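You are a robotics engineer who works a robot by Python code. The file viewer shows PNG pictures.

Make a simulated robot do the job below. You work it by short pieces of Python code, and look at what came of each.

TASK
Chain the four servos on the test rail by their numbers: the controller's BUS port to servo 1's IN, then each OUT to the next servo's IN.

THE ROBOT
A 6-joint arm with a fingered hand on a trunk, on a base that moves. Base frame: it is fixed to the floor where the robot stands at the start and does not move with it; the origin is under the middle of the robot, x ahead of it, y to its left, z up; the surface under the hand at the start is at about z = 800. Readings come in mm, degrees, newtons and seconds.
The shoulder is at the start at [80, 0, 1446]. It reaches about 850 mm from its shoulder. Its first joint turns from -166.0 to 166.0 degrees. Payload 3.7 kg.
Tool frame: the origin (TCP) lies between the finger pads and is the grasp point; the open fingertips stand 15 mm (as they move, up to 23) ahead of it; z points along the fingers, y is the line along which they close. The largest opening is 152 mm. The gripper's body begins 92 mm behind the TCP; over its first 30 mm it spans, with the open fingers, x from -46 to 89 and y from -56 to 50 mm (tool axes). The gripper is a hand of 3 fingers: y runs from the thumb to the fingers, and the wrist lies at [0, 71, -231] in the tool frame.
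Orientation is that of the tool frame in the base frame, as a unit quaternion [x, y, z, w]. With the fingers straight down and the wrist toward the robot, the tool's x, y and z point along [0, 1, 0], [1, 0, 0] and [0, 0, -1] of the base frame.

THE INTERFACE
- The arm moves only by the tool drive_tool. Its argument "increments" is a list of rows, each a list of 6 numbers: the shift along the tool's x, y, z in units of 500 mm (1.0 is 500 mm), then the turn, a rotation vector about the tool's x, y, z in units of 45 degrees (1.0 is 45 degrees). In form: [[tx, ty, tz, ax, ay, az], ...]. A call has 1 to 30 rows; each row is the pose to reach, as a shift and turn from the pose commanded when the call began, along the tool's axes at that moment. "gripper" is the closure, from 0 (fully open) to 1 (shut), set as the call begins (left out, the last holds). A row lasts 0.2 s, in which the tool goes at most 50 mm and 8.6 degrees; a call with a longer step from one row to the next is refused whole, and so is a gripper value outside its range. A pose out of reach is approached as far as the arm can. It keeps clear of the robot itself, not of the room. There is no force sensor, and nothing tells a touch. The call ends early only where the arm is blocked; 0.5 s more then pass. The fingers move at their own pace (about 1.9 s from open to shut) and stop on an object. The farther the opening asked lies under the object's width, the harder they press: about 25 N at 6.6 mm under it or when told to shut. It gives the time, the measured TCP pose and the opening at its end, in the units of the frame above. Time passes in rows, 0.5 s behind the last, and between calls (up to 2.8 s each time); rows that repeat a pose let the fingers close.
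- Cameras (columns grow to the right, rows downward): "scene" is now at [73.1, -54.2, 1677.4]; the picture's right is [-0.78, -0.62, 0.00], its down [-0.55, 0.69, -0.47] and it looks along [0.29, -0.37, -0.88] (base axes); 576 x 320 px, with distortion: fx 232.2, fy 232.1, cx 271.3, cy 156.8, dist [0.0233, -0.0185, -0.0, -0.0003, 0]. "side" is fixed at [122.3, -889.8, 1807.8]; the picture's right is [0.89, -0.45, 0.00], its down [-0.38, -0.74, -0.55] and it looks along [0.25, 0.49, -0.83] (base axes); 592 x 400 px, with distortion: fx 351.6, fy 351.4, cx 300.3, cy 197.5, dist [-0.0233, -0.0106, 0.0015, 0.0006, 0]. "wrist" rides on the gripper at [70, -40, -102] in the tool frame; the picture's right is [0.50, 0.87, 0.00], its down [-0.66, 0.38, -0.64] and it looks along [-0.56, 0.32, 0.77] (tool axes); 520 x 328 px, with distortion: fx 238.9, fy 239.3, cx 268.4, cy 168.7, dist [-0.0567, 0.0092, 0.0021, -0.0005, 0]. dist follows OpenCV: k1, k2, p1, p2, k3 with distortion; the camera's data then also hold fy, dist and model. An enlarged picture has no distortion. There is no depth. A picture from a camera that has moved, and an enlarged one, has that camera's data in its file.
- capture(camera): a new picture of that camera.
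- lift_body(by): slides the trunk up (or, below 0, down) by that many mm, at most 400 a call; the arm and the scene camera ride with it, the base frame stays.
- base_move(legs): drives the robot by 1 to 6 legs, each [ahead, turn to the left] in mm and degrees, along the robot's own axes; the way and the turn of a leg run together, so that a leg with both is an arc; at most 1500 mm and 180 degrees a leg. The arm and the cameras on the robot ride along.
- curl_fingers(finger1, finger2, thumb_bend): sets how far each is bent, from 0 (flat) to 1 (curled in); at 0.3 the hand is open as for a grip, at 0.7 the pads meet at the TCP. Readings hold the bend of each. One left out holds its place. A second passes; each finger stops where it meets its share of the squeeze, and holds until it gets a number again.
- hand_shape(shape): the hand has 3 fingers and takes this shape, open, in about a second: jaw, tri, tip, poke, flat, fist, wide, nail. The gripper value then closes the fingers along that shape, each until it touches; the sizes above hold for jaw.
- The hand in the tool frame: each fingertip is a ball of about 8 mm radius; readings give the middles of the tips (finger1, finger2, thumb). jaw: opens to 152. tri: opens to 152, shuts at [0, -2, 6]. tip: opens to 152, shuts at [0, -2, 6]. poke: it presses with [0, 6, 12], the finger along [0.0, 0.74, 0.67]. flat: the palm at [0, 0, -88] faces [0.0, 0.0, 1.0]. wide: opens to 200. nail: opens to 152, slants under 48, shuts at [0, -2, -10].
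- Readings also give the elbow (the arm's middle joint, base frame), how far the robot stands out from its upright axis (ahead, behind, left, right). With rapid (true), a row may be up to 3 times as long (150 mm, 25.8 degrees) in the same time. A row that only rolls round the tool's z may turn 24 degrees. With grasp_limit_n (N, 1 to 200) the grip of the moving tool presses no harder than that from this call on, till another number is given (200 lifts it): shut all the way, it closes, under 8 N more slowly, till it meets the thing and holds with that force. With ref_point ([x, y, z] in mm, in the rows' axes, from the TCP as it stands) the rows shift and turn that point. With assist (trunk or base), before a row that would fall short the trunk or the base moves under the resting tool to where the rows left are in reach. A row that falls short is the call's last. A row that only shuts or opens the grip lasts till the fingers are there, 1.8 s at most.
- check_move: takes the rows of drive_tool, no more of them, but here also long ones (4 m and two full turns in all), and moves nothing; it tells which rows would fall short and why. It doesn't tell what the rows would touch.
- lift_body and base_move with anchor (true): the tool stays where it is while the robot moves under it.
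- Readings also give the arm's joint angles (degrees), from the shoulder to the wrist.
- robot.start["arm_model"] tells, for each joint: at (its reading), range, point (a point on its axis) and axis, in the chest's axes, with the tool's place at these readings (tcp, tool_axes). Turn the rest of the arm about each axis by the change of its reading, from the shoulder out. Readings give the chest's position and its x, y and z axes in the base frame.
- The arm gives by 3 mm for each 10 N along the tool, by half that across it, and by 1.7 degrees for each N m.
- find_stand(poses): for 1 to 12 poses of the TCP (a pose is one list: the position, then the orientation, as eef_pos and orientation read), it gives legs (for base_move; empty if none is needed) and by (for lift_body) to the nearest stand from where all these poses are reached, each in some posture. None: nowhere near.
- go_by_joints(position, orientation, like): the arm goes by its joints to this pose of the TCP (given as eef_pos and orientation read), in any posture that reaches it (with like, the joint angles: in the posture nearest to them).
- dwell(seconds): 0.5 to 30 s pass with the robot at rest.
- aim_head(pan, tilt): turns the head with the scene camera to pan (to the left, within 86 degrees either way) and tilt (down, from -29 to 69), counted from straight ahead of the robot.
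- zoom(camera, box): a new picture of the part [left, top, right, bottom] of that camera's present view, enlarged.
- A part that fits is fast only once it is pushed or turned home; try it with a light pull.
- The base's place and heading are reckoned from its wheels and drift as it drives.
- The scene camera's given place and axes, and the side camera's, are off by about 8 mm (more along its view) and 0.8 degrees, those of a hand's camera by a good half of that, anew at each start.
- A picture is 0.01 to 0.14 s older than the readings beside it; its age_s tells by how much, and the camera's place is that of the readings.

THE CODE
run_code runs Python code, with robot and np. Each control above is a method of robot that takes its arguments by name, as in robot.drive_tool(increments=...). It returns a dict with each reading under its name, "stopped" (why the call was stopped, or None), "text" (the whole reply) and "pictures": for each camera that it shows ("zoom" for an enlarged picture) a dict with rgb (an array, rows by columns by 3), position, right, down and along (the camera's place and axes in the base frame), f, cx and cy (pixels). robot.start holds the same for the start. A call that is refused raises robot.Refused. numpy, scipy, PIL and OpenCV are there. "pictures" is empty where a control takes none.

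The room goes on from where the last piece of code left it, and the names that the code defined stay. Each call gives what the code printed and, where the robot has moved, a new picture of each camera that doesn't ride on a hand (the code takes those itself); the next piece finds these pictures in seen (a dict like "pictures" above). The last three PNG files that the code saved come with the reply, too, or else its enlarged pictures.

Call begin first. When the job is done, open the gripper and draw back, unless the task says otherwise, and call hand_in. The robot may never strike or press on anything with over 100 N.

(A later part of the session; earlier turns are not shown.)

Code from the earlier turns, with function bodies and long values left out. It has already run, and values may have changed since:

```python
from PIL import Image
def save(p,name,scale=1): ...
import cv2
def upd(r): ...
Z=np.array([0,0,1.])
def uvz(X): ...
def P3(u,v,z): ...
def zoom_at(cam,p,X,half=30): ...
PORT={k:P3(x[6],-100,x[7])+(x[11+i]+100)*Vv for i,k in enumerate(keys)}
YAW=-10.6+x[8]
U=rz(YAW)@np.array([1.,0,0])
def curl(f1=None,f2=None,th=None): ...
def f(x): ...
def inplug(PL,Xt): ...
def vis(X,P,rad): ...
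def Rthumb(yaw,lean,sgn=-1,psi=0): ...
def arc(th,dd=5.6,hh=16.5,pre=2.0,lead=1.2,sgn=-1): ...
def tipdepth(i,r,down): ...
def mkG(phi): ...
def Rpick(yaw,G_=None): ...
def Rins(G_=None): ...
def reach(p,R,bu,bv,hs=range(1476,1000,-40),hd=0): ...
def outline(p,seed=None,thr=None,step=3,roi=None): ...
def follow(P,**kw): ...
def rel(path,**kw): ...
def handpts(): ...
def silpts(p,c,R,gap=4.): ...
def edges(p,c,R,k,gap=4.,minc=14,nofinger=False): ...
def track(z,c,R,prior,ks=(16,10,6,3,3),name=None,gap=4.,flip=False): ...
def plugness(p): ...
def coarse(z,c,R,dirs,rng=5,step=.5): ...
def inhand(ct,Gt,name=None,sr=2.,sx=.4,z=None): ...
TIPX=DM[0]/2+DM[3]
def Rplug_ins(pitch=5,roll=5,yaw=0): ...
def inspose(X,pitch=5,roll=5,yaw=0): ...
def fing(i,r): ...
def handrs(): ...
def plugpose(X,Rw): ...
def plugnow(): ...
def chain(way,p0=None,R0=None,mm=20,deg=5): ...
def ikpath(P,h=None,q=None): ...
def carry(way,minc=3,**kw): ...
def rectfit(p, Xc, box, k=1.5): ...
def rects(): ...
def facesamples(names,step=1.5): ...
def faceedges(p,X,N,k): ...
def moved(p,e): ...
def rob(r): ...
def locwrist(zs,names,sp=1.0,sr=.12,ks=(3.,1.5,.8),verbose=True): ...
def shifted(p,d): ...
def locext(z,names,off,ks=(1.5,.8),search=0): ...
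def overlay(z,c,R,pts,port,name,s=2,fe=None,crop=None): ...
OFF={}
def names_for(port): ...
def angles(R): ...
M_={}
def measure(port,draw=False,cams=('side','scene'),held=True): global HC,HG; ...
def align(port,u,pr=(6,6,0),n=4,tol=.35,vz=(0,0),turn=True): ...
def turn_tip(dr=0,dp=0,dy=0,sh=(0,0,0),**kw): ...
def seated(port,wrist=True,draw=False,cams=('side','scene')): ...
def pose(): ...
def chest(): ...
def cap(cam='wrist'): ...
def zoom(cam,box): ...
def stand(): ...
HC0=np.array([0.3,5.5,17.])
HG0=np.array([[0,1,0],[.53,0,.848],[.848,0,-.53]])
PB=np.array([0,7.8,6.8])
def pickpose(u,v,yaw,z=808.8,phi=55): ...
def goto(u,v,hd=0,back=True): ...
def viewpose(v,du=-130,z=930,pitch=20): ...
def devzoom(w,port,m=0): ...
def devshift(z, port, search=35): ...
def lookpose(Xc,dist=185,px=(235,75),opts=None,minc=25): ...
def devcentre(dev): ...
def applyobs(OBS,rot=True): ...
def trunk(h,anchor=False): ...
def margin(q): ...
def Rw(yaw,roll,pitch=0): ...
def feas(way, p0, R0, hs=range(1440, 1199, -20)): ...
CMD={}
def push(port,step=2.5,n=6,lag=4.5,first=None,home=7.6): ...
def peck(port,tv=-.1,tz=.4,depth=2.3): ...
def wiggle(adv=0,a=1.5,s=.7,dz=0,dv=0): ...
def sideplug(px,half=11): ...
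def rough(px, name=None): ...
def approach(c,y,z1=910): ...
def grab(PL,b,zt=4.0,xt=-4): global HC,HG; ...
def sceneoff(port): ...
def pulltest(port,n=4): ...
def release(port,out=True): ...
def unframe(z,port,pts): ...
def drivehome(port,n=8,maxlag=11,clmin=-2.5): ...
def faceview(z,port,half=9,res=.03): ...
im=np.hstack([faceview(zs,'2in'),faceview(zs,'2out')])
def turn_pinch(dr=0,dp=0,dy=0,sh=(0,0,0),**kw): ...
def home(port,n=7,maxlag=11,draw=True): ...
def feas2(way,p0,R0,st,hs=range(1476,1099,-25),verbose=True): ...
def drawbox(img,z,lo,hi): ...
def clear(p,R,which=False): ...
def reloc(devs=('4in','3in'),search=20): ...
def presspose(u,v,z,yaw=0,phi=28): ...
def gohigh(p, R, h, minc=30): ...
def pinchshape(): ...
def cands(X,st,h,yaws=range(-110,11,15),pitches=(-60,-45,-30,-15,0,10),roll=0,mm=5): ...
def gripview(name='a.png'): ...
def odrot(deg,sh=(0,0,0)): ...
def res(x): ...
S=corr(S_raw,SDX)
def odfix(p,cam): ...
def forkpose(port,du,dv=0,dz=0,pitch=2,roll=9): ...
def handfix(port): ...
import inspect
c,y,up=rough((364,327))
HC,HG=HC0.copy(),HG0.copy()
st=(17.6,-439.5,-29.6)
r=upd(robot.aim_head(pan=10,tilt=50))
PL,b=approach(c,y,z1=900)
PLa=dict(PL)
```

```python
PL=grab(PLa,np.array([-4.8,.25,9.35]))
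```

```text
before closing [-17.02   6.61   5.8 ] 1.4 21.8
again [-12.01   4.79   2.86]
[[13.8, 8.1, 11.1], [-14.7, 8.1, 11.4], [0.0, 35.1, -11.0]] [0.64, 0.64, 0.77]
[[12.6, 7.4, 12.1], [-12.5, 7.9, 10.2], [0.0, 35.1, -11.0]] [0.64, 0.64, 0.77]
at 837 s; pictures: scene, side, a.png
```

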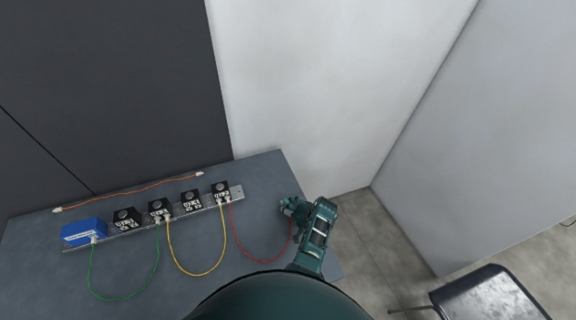

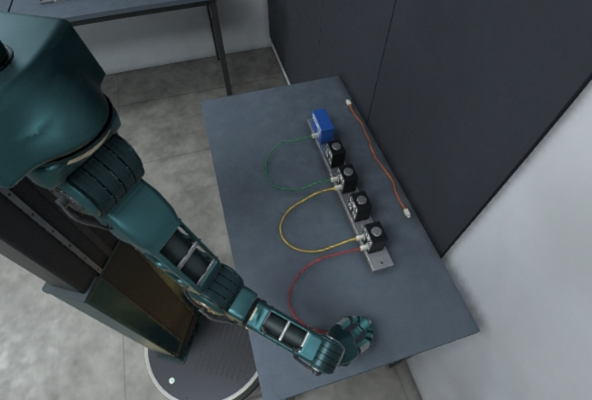

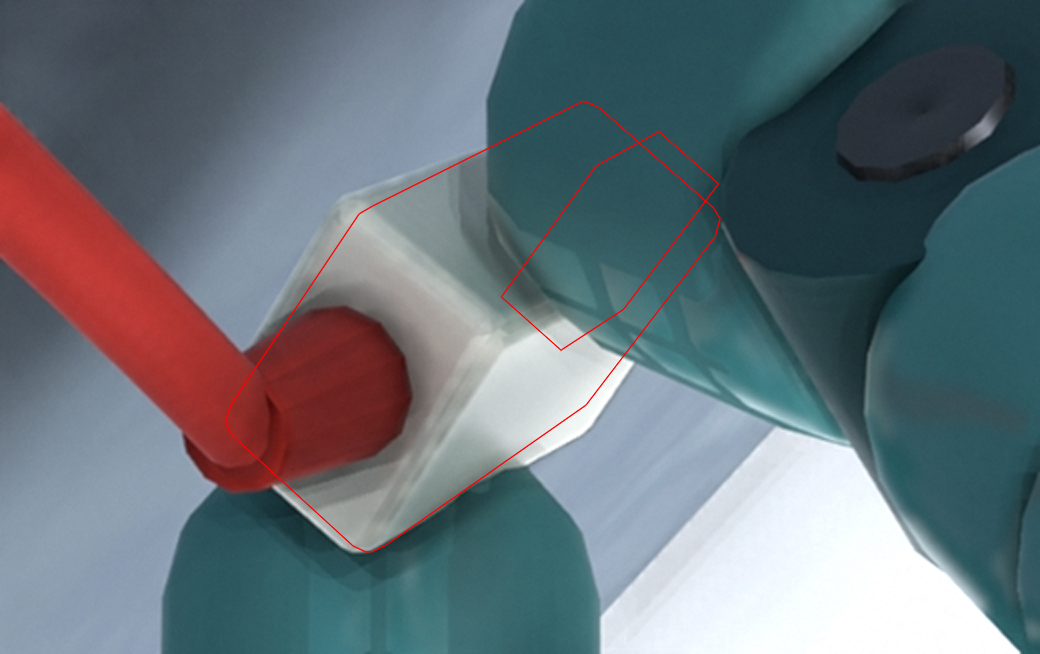

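```python
r=upd(robot.aim_head(pan=32,tilt=50))
way=[(P3(520,-680,880),Rw(15,5,0)),(P3(500,-600,950),Rw(5,20,-15)),(P3(490,-480,990),Rw(0,40,-15)),(P3(495,-370,990),Rw(0,60,-5))]
r=carry(way,minc=10);gripview()
z=zoom('side',[230,170,420,340]);save(z,'b.png')
```

```text
[[12.6, 7.4, 12.1], [-14.3, 7.9, 11.1], [0.0, 35.1, -11.0]]
at 843 s; pictures: scene, side, a.png, b.png
```

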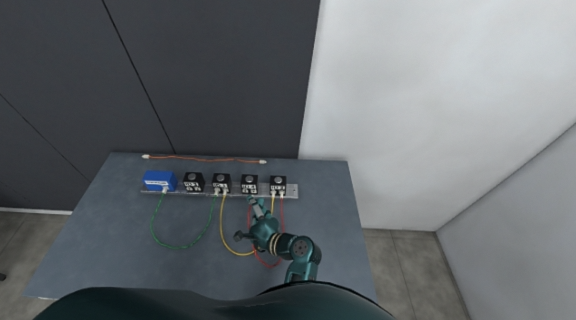

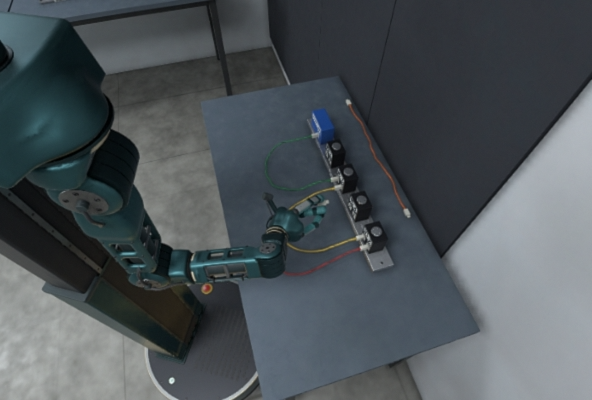

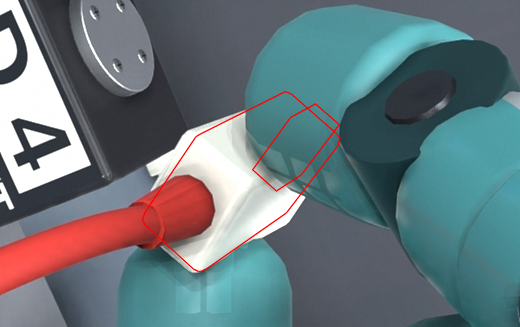

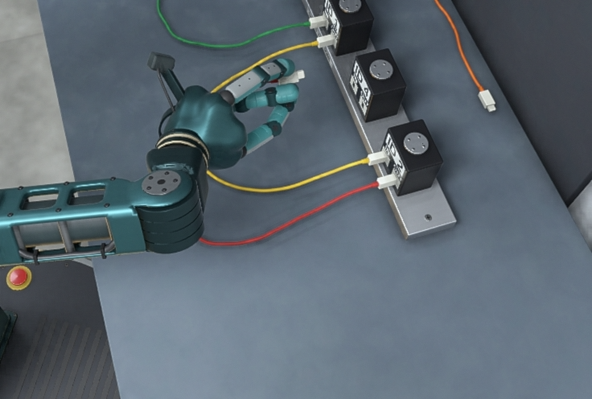

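```python
way=[(P3(500,-260,965),Rw(0,75,5)),(P3(520,-150,925),Rplug_ins(7,4)),(P3(530,-98.5,890),Rplug_ins(7,4))]
r=carry(way,minc=10);gripview()
r=upd(robot.aim_head(pan=58,tilt=48))
z=zoom('side',[230,100,420,300]);save(z,'b.png')
```

```text
[[12.6, 7.4, 12.1], [-14.3, 7.9, 11.1], [0.0, 35.1, -11.0]]
at 848 s; pictures: scene, side, a.png, b.png
```

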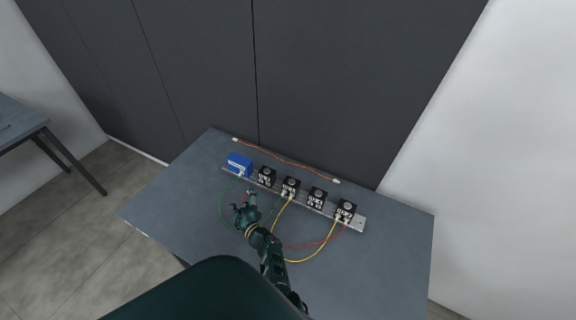

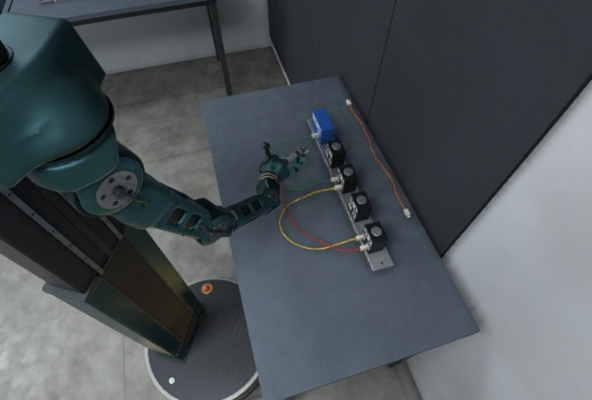

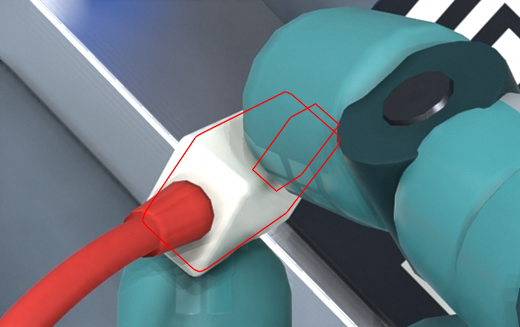

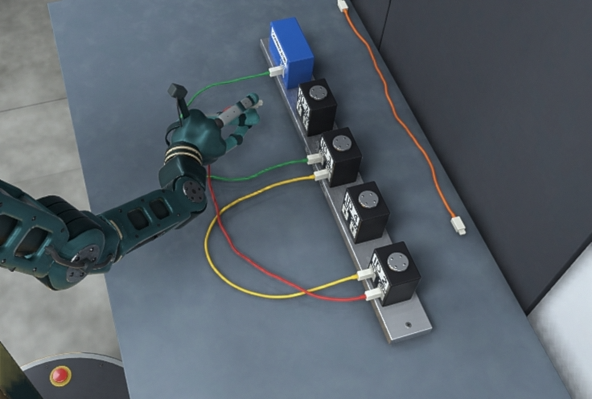

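```python
p='3in'
r=trunk(1300,True);print(r['elbow'],r['joint angles'])
r=carry([(PORT[p]-U*(TIPX+32)+Z*9,Rplug_ins(7,4))],minc=2);print(clear(*pose()))
r=upd(robot.aim_head(pan=58,tilt=46))
sceneoff(p);M_['tip']=np.array([-32.,0,9])
for k in range(2): measure(p)
measure(p,draw=True);print(HC,np.round(HG,2))
```

```text
[75.8, -468.1, 965.8] [-65.4, 5.8, 0.0, 83.2, 81.4, -37.2, 11.7]
[ 11.5   43.65 261.91]
cams [-0.0035, -0.0083] 273 [-0.0, 0.0] 302
tip [-33.43  -2.83   5.04] pitch,roll,yaw [ 5.   9.7 -1.6] | hand shift [-0.73 -0.53 -0.18] n 106 [('wrist', 89), ('side', 52), ('scene', 22)] fix [-0.7 -1.6 -1.3]
tip [-33.41  -2.74   4.96] pitch,roll,yaw [ 5.1 10.2 -1.4] | hand shift [-0.06  0.    0.03] n 106 [('wrist', 89), ('side', 51), ('scene', 21)] fix [-0.7 -1.6 -1.2]
tip [-33.41  -2.73   4.95] pitch,roll,yaw [ 5.1 10.2 -1.4] | hand shift [0.   0.01 0.01] n 106 [('wrist', 89), ('side', 53), ('scene', 20)] fix [-0.7 -1.6 -1.3]
[-0.48  4.98 16.86] [[ 0.03  0.99  0.1 ]
 [ 0.55 -0.1   0.83]
 [ 0.83  0.03 -0.55]]
at 853 s; pictures: scene, side, a.png, b.png, c.png
```

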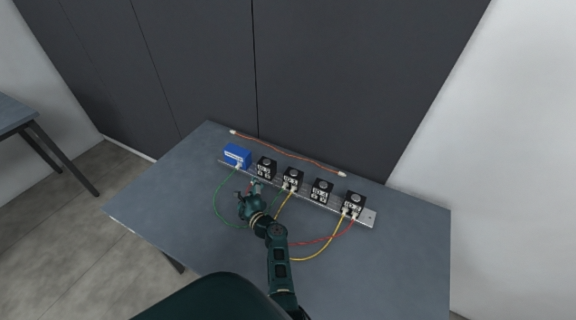

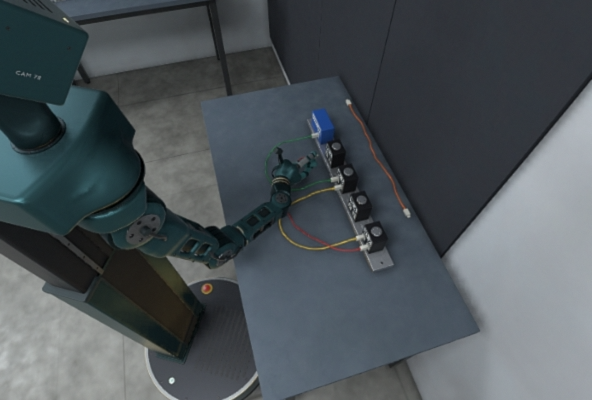

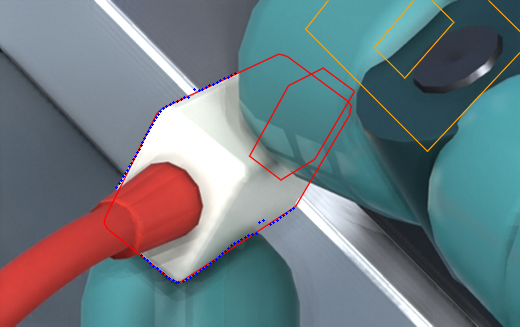

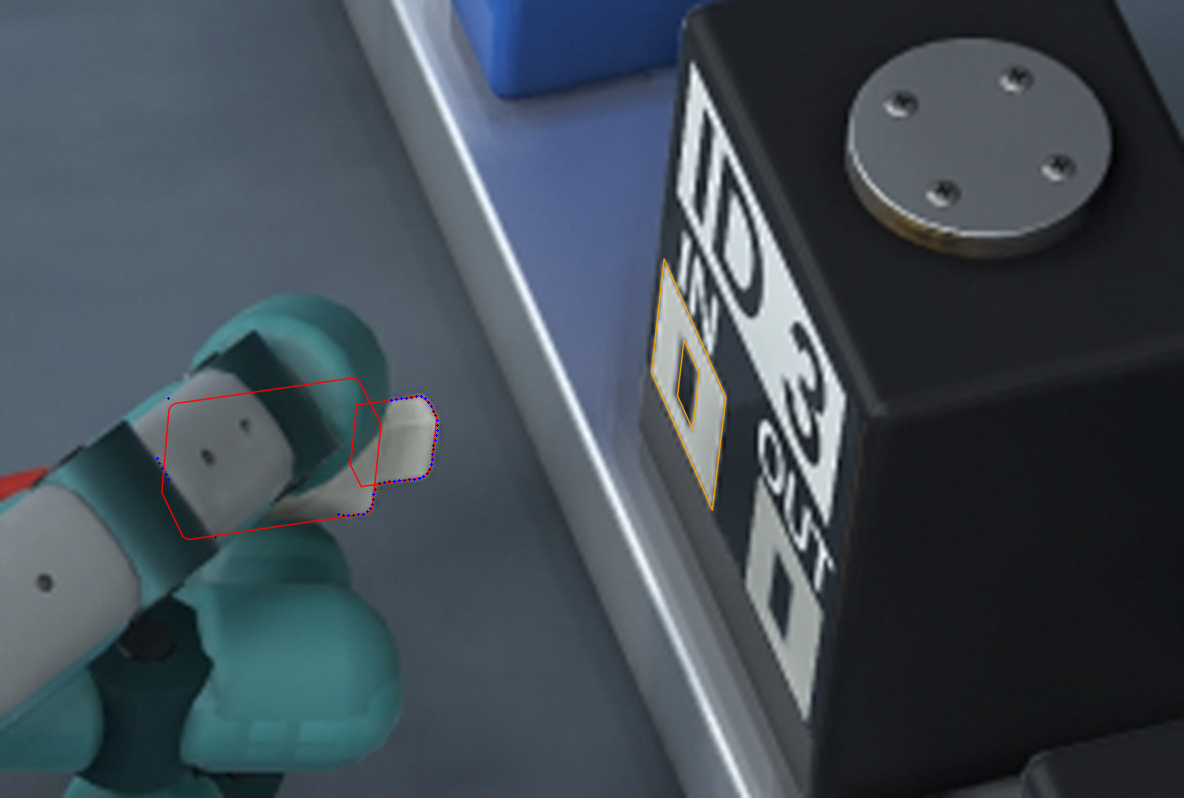

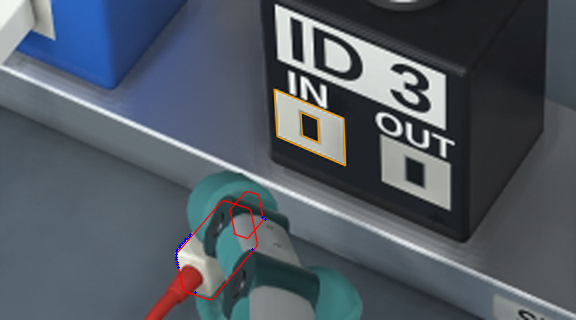

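```python
for pt in (3,5,7,9,11):
    print(pt,[np.round(clear(*inspose(PORT[p]+U*2,pt,rl))[0],1) for rl in (1,2,3,4,6)])
HGk,HCk=HG.copy(),HC.copy();HC,HG=HC0.copy(),HG0.copy()
for pt in (3,5,7,9):
    print('nominal',pt,[np.round(clear(*inspose(PORT[p]+U*2,pt,rl))[0],1) for rl in (1,2,3,4,6)])
HC,HG=HCk,HGk
```

```text
3 [np.float64(-7.0), np.float64(-5.0), np.float64(-4.3), np.float64(-3.5), np.float64(-2.0)]
5 [np.float64(-3.7), np.float64(-2.9), np.float64(-2.2), np.float64(-1.4), np.float64(0.1)]
7 [np.float64(-1.5), np.float64(-0.8), np.float64(-0.0), np.float64(0.7), np.float64(2.3)]
9 [np.float64(0.7), np.float64(1.4), np.float64(2.2), np.float64(2.9), np.float64(4.5)]
11 [np.float64(2.9), np.float64(3.7), np.float64(4.4), np.float64(5.1), np.float64(6.7)]
nominal 3 [np.float64(-3.2), np.float64(-2.4), np.float64(-1.6), np.float64(-0.8), np.float64(0.8)]
nominal 5 [np.float64(-1.1), np.float64(-0.3), np.float64(0.5), np.float64(1.3), np.float64(2.9)]
nominal 7 [np.float64(1.1), np.float64(1.9), np.float64(2.7), np.float64(3.5), np.float64(5.1)]
nominal 9 [np.float64(3.3), np.float64(4.1), np.float64(4.9), np.float64(5.7), np.float64(7.3)]
at 853 s; pictures: none, as the robot has not moved
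```

```python
tip=align(p,-12,pr=(8,4,0),n=1,vz=(-.2,1.5));print(clear(*pose()))
tip=align(p,-2,pr=(7.5,3,0),n=3,tol=.4,vz=(-.2,.5));print(clear(*pose()))
measure(p,draw=True)
```

```text
tip [-33.41  -2.74   4.97] pitch,roll,yaw [ 5.1 10.2 -1.4] | hand shift [-0. -0. -0.] n 106 [('wrist', 90), ('side', 51), ('scene', 22)] fix [-0.7 -1.6 -1.3]
tip [-11.89  -1.06  -0.62] pitch,roll,yaw [ 8.5  4.5 -0. ] | hand shift [ 0.04 -0.14 -0.22] n 97 [('wrist', 96), ('side', 57), ('scene', 19)] fix [-0.7 -1.6 -0.8]
[  2.68  22.22 239.91]
tip [-11.89  -1.06  -0.61] pitch,roll,yaw [8.5 4.4 0. ] | hand shift [ 0.03 -0.01 -0.05] n 97 [('wrist', 96), ('side', 57), ('scene', 18)] fix [-0.7 -1.6 -0.8]
tip [-3.65  1.21 -0.66] pitch,roll,yaw [7.9 2.9 0.4] | hand shift [-0.05  0.02  0.06] n 94 [('wrist', 98), ('side', 39), ('scene', 17)] fix [-1.2 -1.9 -0.8]
tip [-1.45  0.19  1.07] pitch,roll,yaw [7.8 3.  0.5] | hand shift [ 0.04 -0.03 -0.06] n 81 [('wrist', 95), ('side', 46), ('scene', 18)] fix [-0.7 -1.4 -1. ]
tip [-1.48  0.24  1.04] pitch,roll,yaw [7.8 3.  0.4] | hand shift [-0.02  0.02  0.04] n 82 [('wrist', 96), ('side', 46), ('scene', 18)] fix [-0.7 -1.4 -1. ]
[  2.88  12.9  229.  ]
tip [-1.47  0.26  1.02] pitch,roll,yaw [7.7 3.1 0.4] | hand shift [-0.06  0.02  0.08] n 82 [('wrist', 96), ('side', 46), ('scene', 18)] fix [-0.7 -1.4 -1. ]
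at 856 s; pictures: scene, side, a.png, b.png, c.png
```

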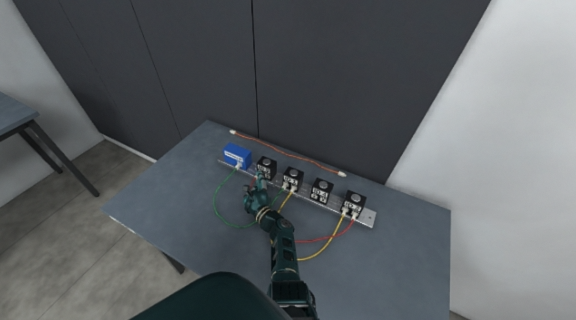

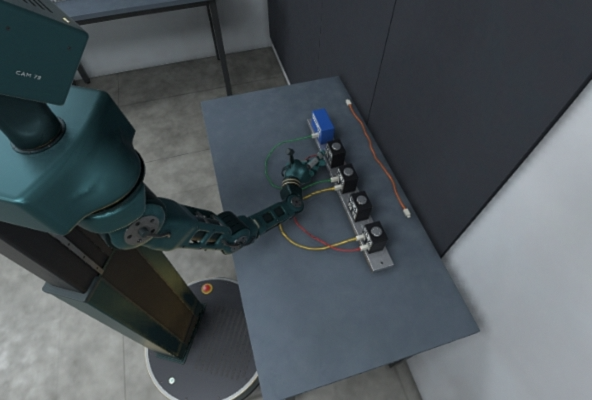

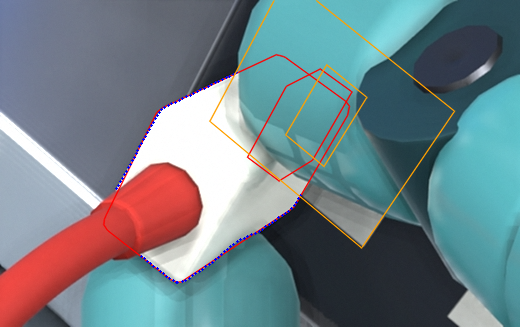

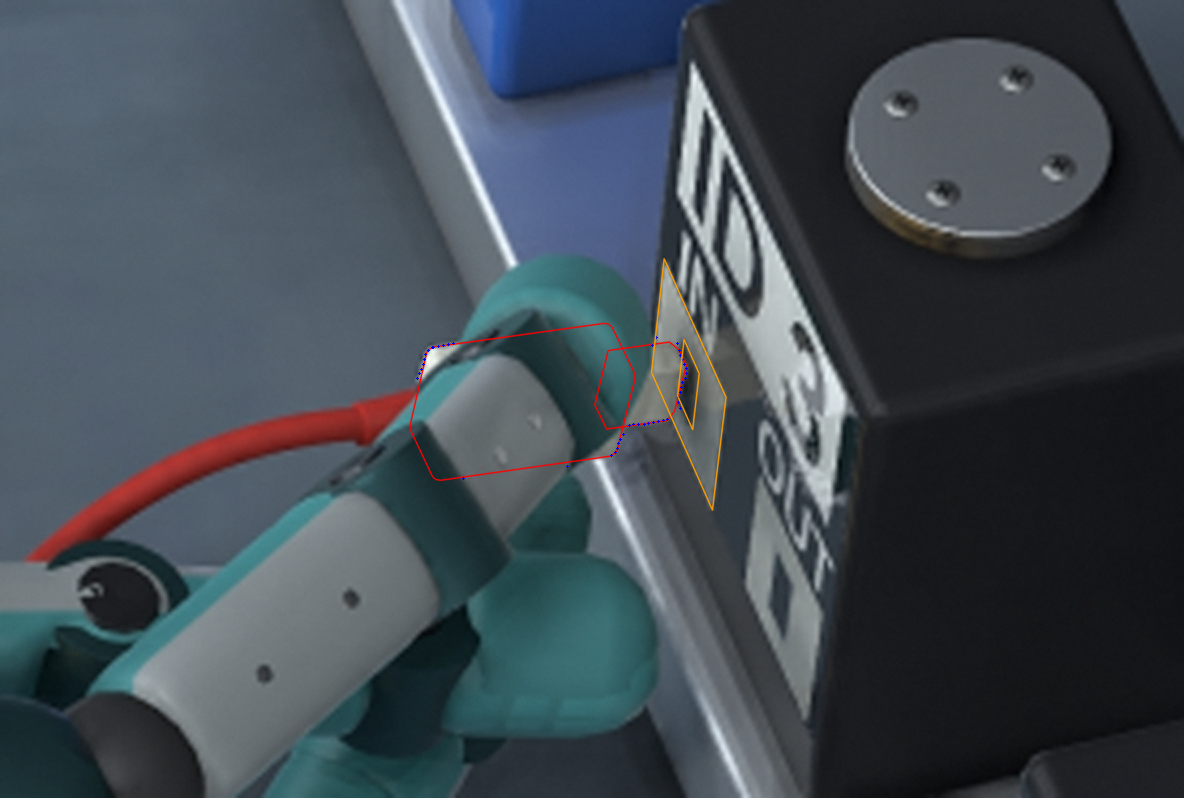

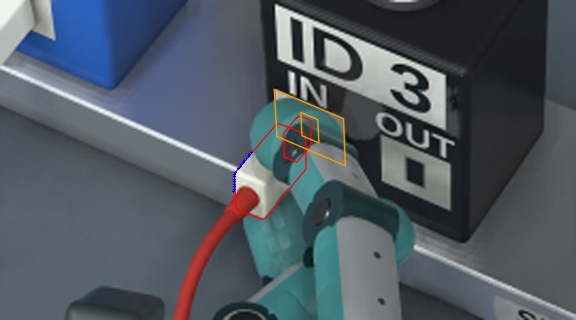

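```python
turn_tip(1.7,-.7,0,sh=(-.3,-.3,-.3));tip,an=measure(p);print(clear(*pose()))
tip=peck(p,tv=-.2,tz=.5,depth=2.3);print(clear(*pose()))
measure(p,draw=True);faceview(M_['views'][1][1],p)
```

```text
tip [-2.1  -1.29  0.47] pitch,roll,yaw [6.5 1.5 0.5] | hand shift [-0.06  0.04  0.12] n 101 [('wrist', 96), ('side', 44), ('scene', 17)] fix [-0.8 -1.5 -1.7]
[ -0.25  13.74 230.01]
tip [ 0.85 -0.26  0.88] pitch,roll,yaw [7.6 1.3 0.7] | hand shift [ 0.11 -0.29 -0.79] n 87 [('wrist', 95), ('side', 23), ('scene', 19)] fix [-0.9 -1.7 -1.2]
[  0.55  10.51 226.61]
tip [ 0.71 -0.13  0.41] pitch,roll,yaw [8.7 1.2 1. ] | hand shift [-0.06 -0.1  -0.13] n 87 [('wrist', 90), ('side', 27), ('scene', 19)] fix [-0.8 -1.7 -1.2]
at 859 s; pictures: scene, side, a.png, b.png, c.png
```

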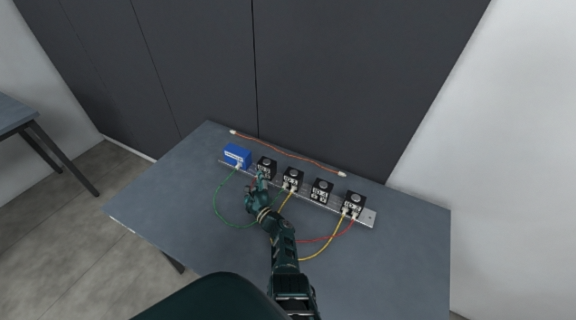

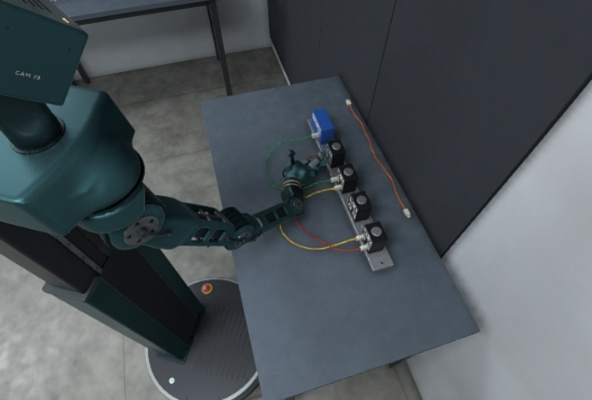

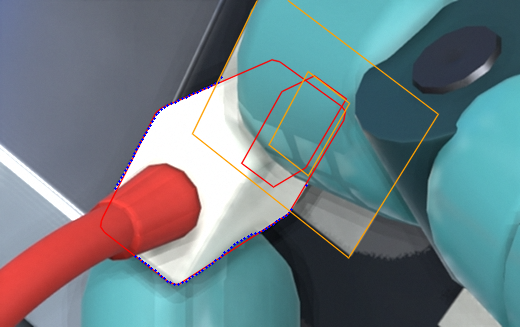

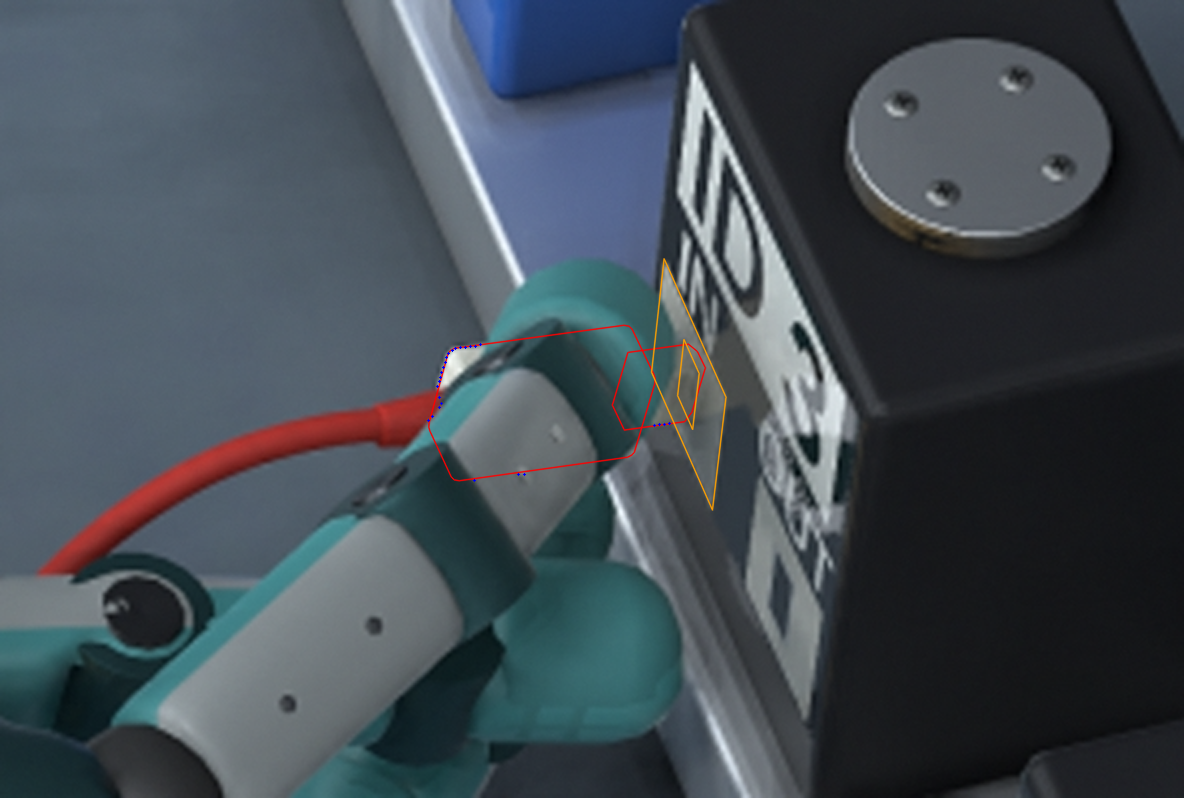

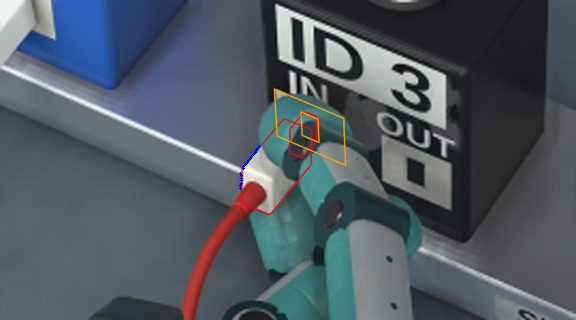

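```python
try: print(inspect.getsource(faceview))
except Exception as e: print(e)
z=zoom_at('side',shifted(S,OFF['side']*S['f']),PORT[p]-U*4,14)
im=cv2.resize(z['rgb'],None,fx=2,fy=2,interpolation=cv2.INTER_CUBIC);im=np.clip((im.astype(float)-30)*1.7,0,255).astype('uint8')
from PIL import Image
Image.fromarray(im).save('a.png')
faceview(M_['views'][1][1],p)
```

```text
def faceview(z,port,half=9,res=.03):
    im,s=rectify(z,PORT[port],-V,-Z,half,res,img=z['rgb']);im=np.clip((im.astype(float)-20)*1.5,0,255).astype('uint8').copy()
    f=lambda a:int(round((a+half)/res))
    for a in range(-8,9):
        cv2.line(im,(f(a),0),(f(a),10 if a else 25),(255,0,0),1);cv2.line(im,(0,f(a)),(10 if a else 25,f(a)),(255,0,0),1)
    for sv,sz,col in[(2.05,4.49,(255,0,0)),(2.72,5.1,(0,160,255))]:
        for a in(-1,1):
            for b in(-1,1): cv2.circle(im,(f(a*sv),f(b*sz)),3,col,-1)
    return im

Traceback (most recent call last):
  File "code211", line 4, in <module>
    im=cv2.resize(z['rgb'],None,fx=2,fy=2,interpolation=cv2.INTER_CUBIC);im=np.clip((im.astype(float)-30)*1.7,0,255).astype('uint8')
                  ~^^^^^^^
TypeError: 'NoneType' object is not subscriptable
at 859 s; pictures: none, as the robot has not moved
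```

```python
from PIL import Image
Image.fromarray(faceview(M_['views'][1][1],p)).save('a.png')
z=zoom_at('side',shifted(S,OFF['side']*S['f']),PORT[p]-U*6,25)
im=cv2.resize(z['rgb'],None,fx=2,fy=2,interpolation=cv2.INTER_CUBIC);im=np.clip((im.astype(float)-30)*1.7,0,255).astype('uint8')
Image.fromarray(im).save('b.png')
```

```text
at 859 s; pictures: a.png, b.png
```

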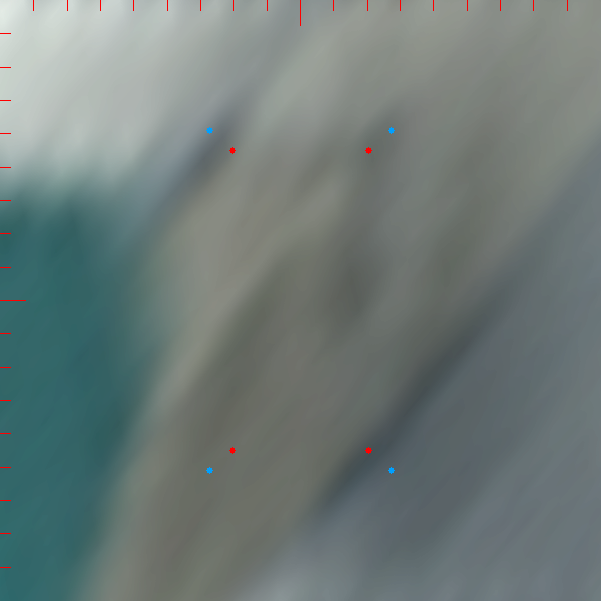

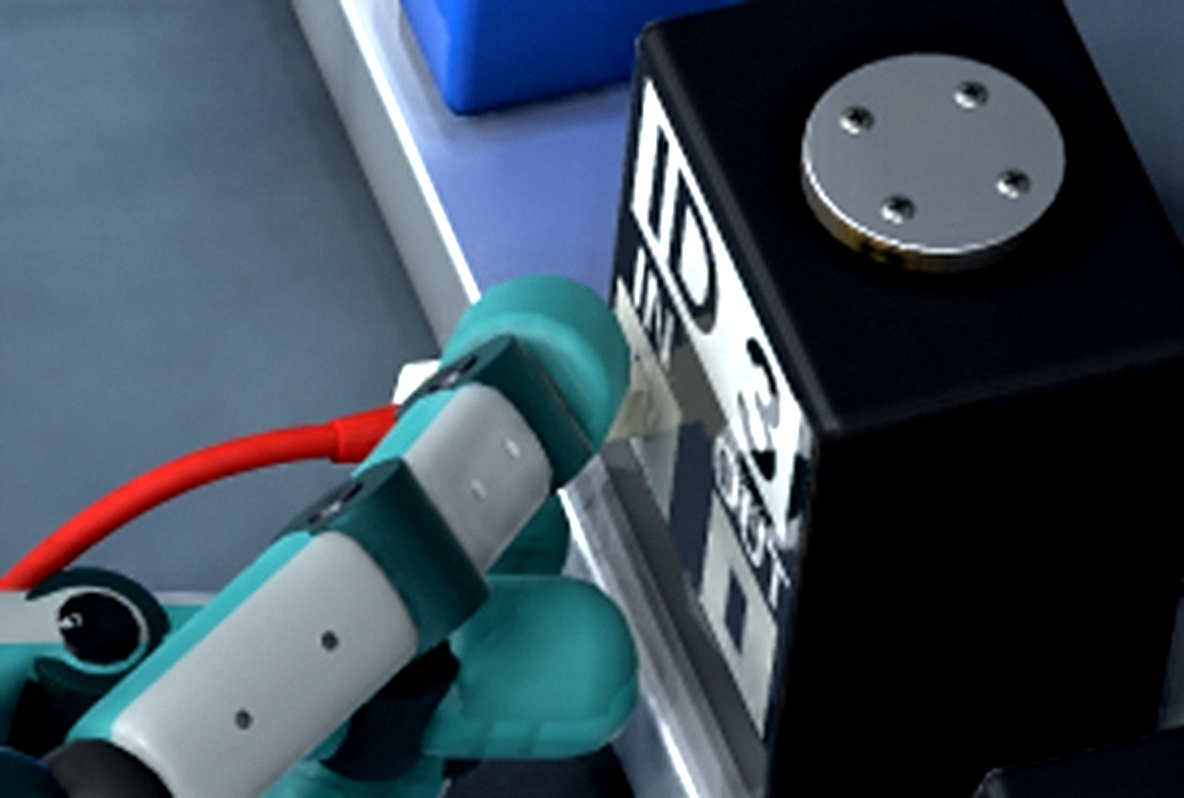

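```python
turn_pinch(0,2,0,sh=(.6,0,-1.3));CMD['u']+=.6;tip,an=measure(p);tip,an=measure(p);print(clear(*pose()),HC,np.round(HG[0],2))
turn_pinch(0,1,0,sh=(1.2,0,-1.));CMD['u']+=1.2;tip,an=measure(p);tip,an=measure(p);print(clear(*pose()),HC,np.round(HG[0],2))
```

```text
tip [ 0.93 -0.21  0.22] pitch,roll,yaw [ 7.1 -0.2  3.5] | hand shift [ 0.19 -0.22 -0.24] n 99 [('wrist', 94), ('side', 21), ('scene', 20)] fix [-0.3 -2.1 -1.1]
tip [ 0.92 -0.21  0.26] pitch,roll,yaw [ 7.  -0.2  3.5] | hand shift [-0.04  0.03  0.07] n 98 [('wrist', 94), ('side', 22), ('scene', 22)] fix [-0.3 -2.1 -1.1]
[  0.86   9.96 226.06] [-0.34  4.31 15.75] [0.05 0.99 0.09]
tip [ 1.18 -0.21  0.18] pitch,roll,yaw [ 5.6 -0.2  4.3] | hand shift [-0.09 -0.15 -0.41] n 99 [('wrist', 93), ('side', 23), ('scene', 23)] fix [-0.5 -1.8 -1.1]
tip [ 1.17 -0.22  0.21] pitch,roll,yaw [ 5.6 -0.3  4.4] | hand shift [ 0.09 -0.04 -0.12] n 99 [('wrist', 95), ('side', 24), ('scene', 21)] fix [-0.5 -1.8 -1.1]
[  0.68   8.76 224.86] [-0.34  4.12 15.22] [0.09 0.99 0.1 ]
at 860 s; pictures: scene, side, 2873_zoom.png, 2874_zoom.png, 2876_zoom.png
```

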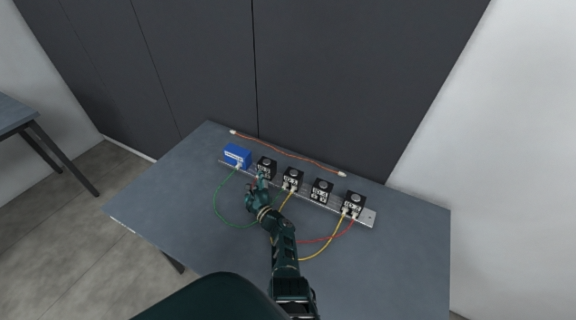

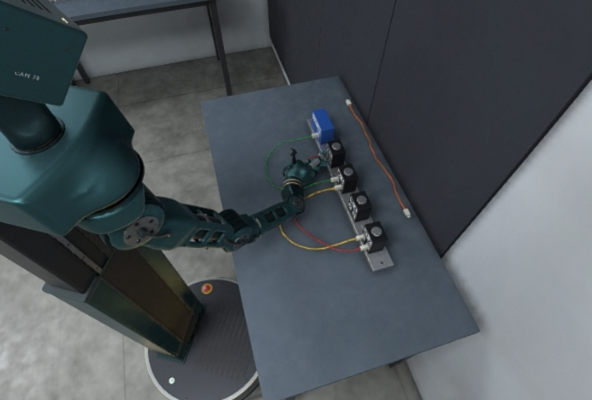

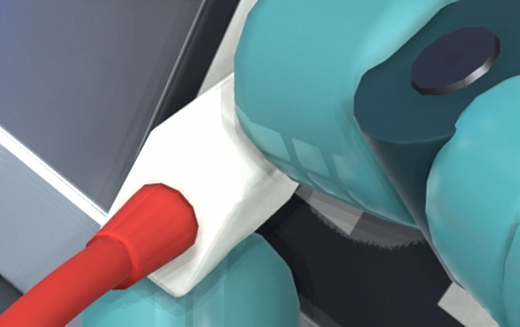

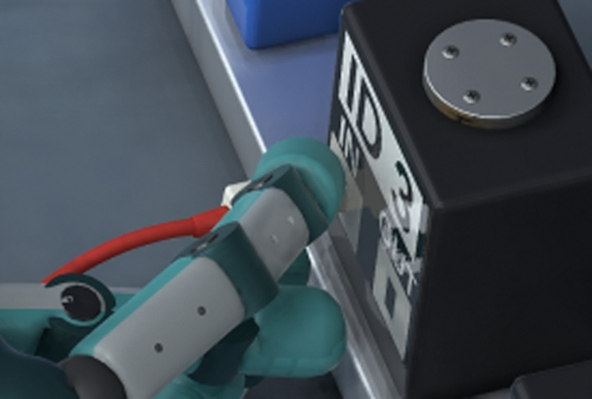

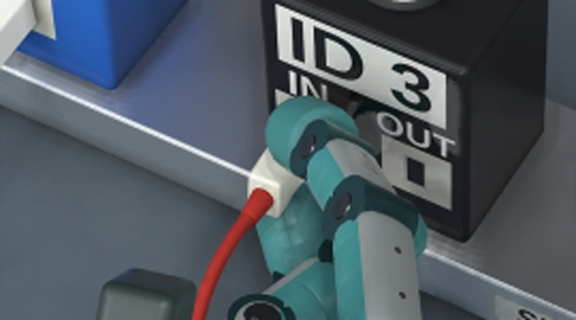

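```python
turn_pinch(-.6,0,0,sh=(0,1.6,-1.1));tip,an=measure(p);tip,an=measure(p);print(clear(*pose()),HC,np.round(HG[0],2))
```

```text
tip [ 1.26 -0.14  0.24] pitch,roll,yaw [ 2.9  1.6 -0.2] | hand shift [-0.14  0.32  0.29] n 96 [('wrist', 99), ('side', 24), ('scene', 19)] fix [-0.5 -1.5 -1.2]
tip [ 1.27 -0.17  0.25] pitch,roll,yaw [ 2.9  1.5 -0.2] | hand shift [ 0.04 -0.02 -0.06] n 97 [('wrist', 99), ('side', 22), ('scene', 19)] fix [-0.5 -1.5 -1.3]
[ -0.05   9.66 225.76] [-0.44  4.43 15.45] [0.14 0.99 0.1 ]
at 861 s; pictures: scene, side, 2887_zoom.png, 2888_zoom.png, 2890_zoom.png
```

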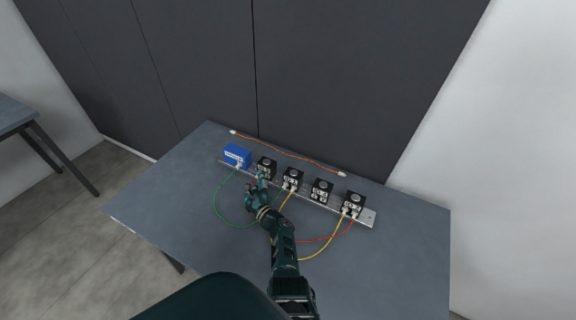

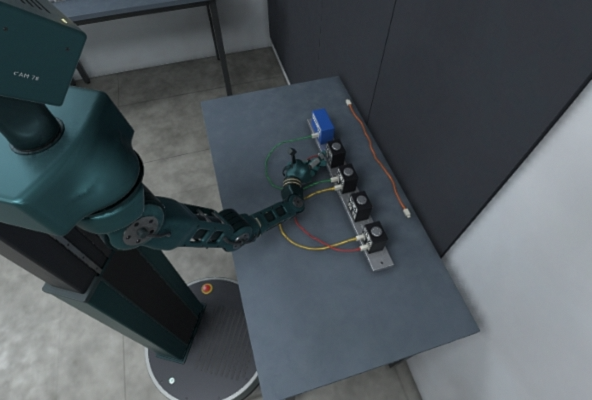

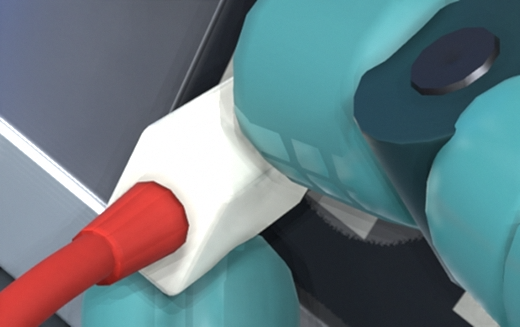

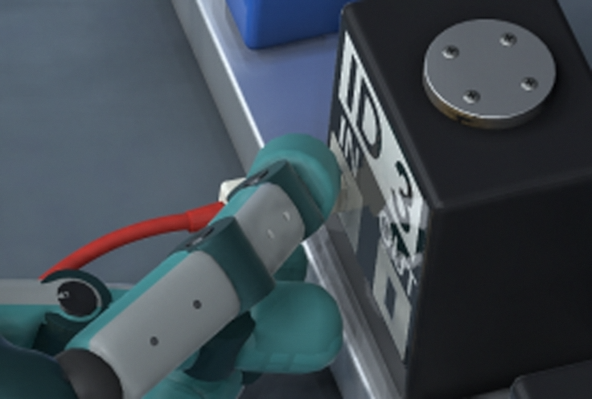

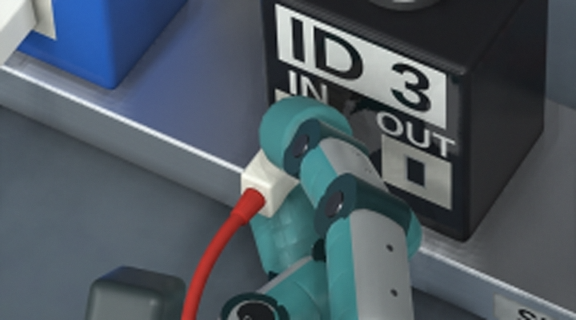

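```python
CMD['u']=2.5
tip=home(p,n=2,draw=False)
```

```text
tip [ 1.29 -0.16  0.26] pitch,roll,yaw [ 2.4  1.7 -0.8] | hand shift [-0.13 -0.16 -0.48] n 93 [('wrist', 102), ('side', 25), ('scene', 19)] fix [-0.2 -1.4 -0.8]
    4.3 [ -0.6    9.22 225.32] [0.14 0.98 0.11] [-0.57  4.27 14.96]
tip [ 1.33 -0.16  0.34] pitch,roll,yaw [ 2.1  1.1 -1.3] | hand shift [ 0.11 -0.33 -1.06] n 86 [('wrist', 106), ('side', 23), ('scene', 20)] fix [-1.1 -1.1 -1.7]
    6.1 [  0.21   6.67 222.77] [0.15 0.98 0.11] [-0.47  3.94 13.9 ]
at 863 s; pictures: scene, side, 2902_zoom.png, 2903_zoom.png, 2905_zoom.png
```

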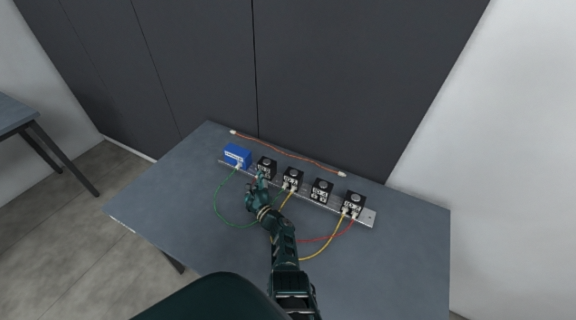

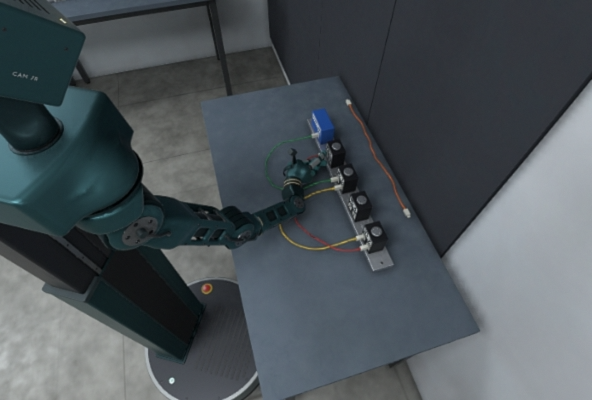

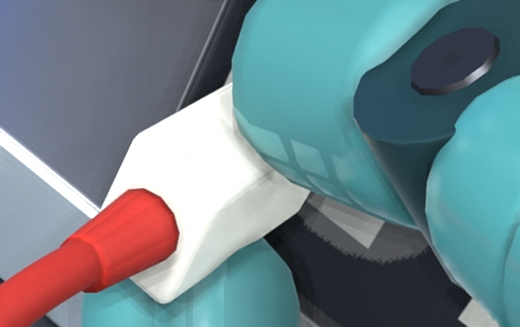

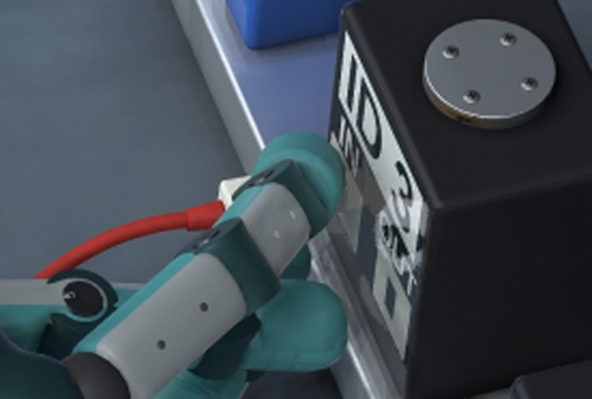

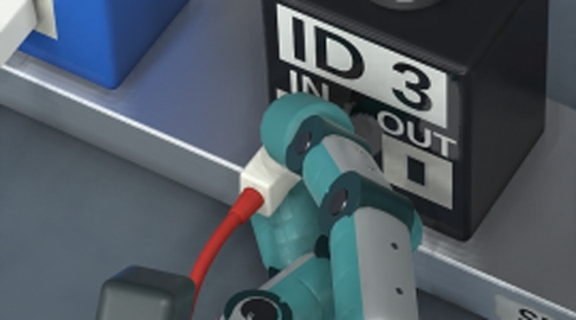

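```python
turn_pinch(1.3,.6,0,sh=(-1.2,0,0));tip,an=measure(p);print(clear(*pose()),HC,np.round(HG[0],2))
turn_pinch(1.3,.6,0,sh=(0,0,0));tip,an=measure(p);print(clear(*pose()),HC,np.round(HG[0],2))
tip,an=measure(p,draw=True)
```

```text
tip [ 1.25 -0.16  0.33] pitch,roll,yaw [ 2.2  0.  -1.1] | hand shift [-0.15  0.08  0.36] n 96 [('wrist', 107), ('side', 19), ('scene', 20)] fix [-1.  -1.4 -0.8]
[ -0.26   6.71 222.81] [-0.62  4.02 14.26] [0.16 0.98 0.11]
tip [ 1.23 -0.14  0.29] pitch,roll,yaw [ 1.8 -0.3 -1.8] | hand shift [-0.18  0.06  0.01] n 96 [('wrist', 107), ('side', 21), ('scene', 23)] fix [-0.9 -1.4 -1.4]
[ -0.58   6.55 222.65] [-0.8   4.08 14.27] [0.18 0.98 0.12]
tip [ 1.26 -0.14  0.31] pitch,roll,yaw [ 1.8 -0.3 -1.8] | hand shift [-0.03  0.03  0.05] n 94 [('wrist', 108), ('side', 21), ('scene', 22)] fix [-0.9 -1.4 -1.4]
at 864 s; pictures: scene, side, a.png, b.png, c.png
```

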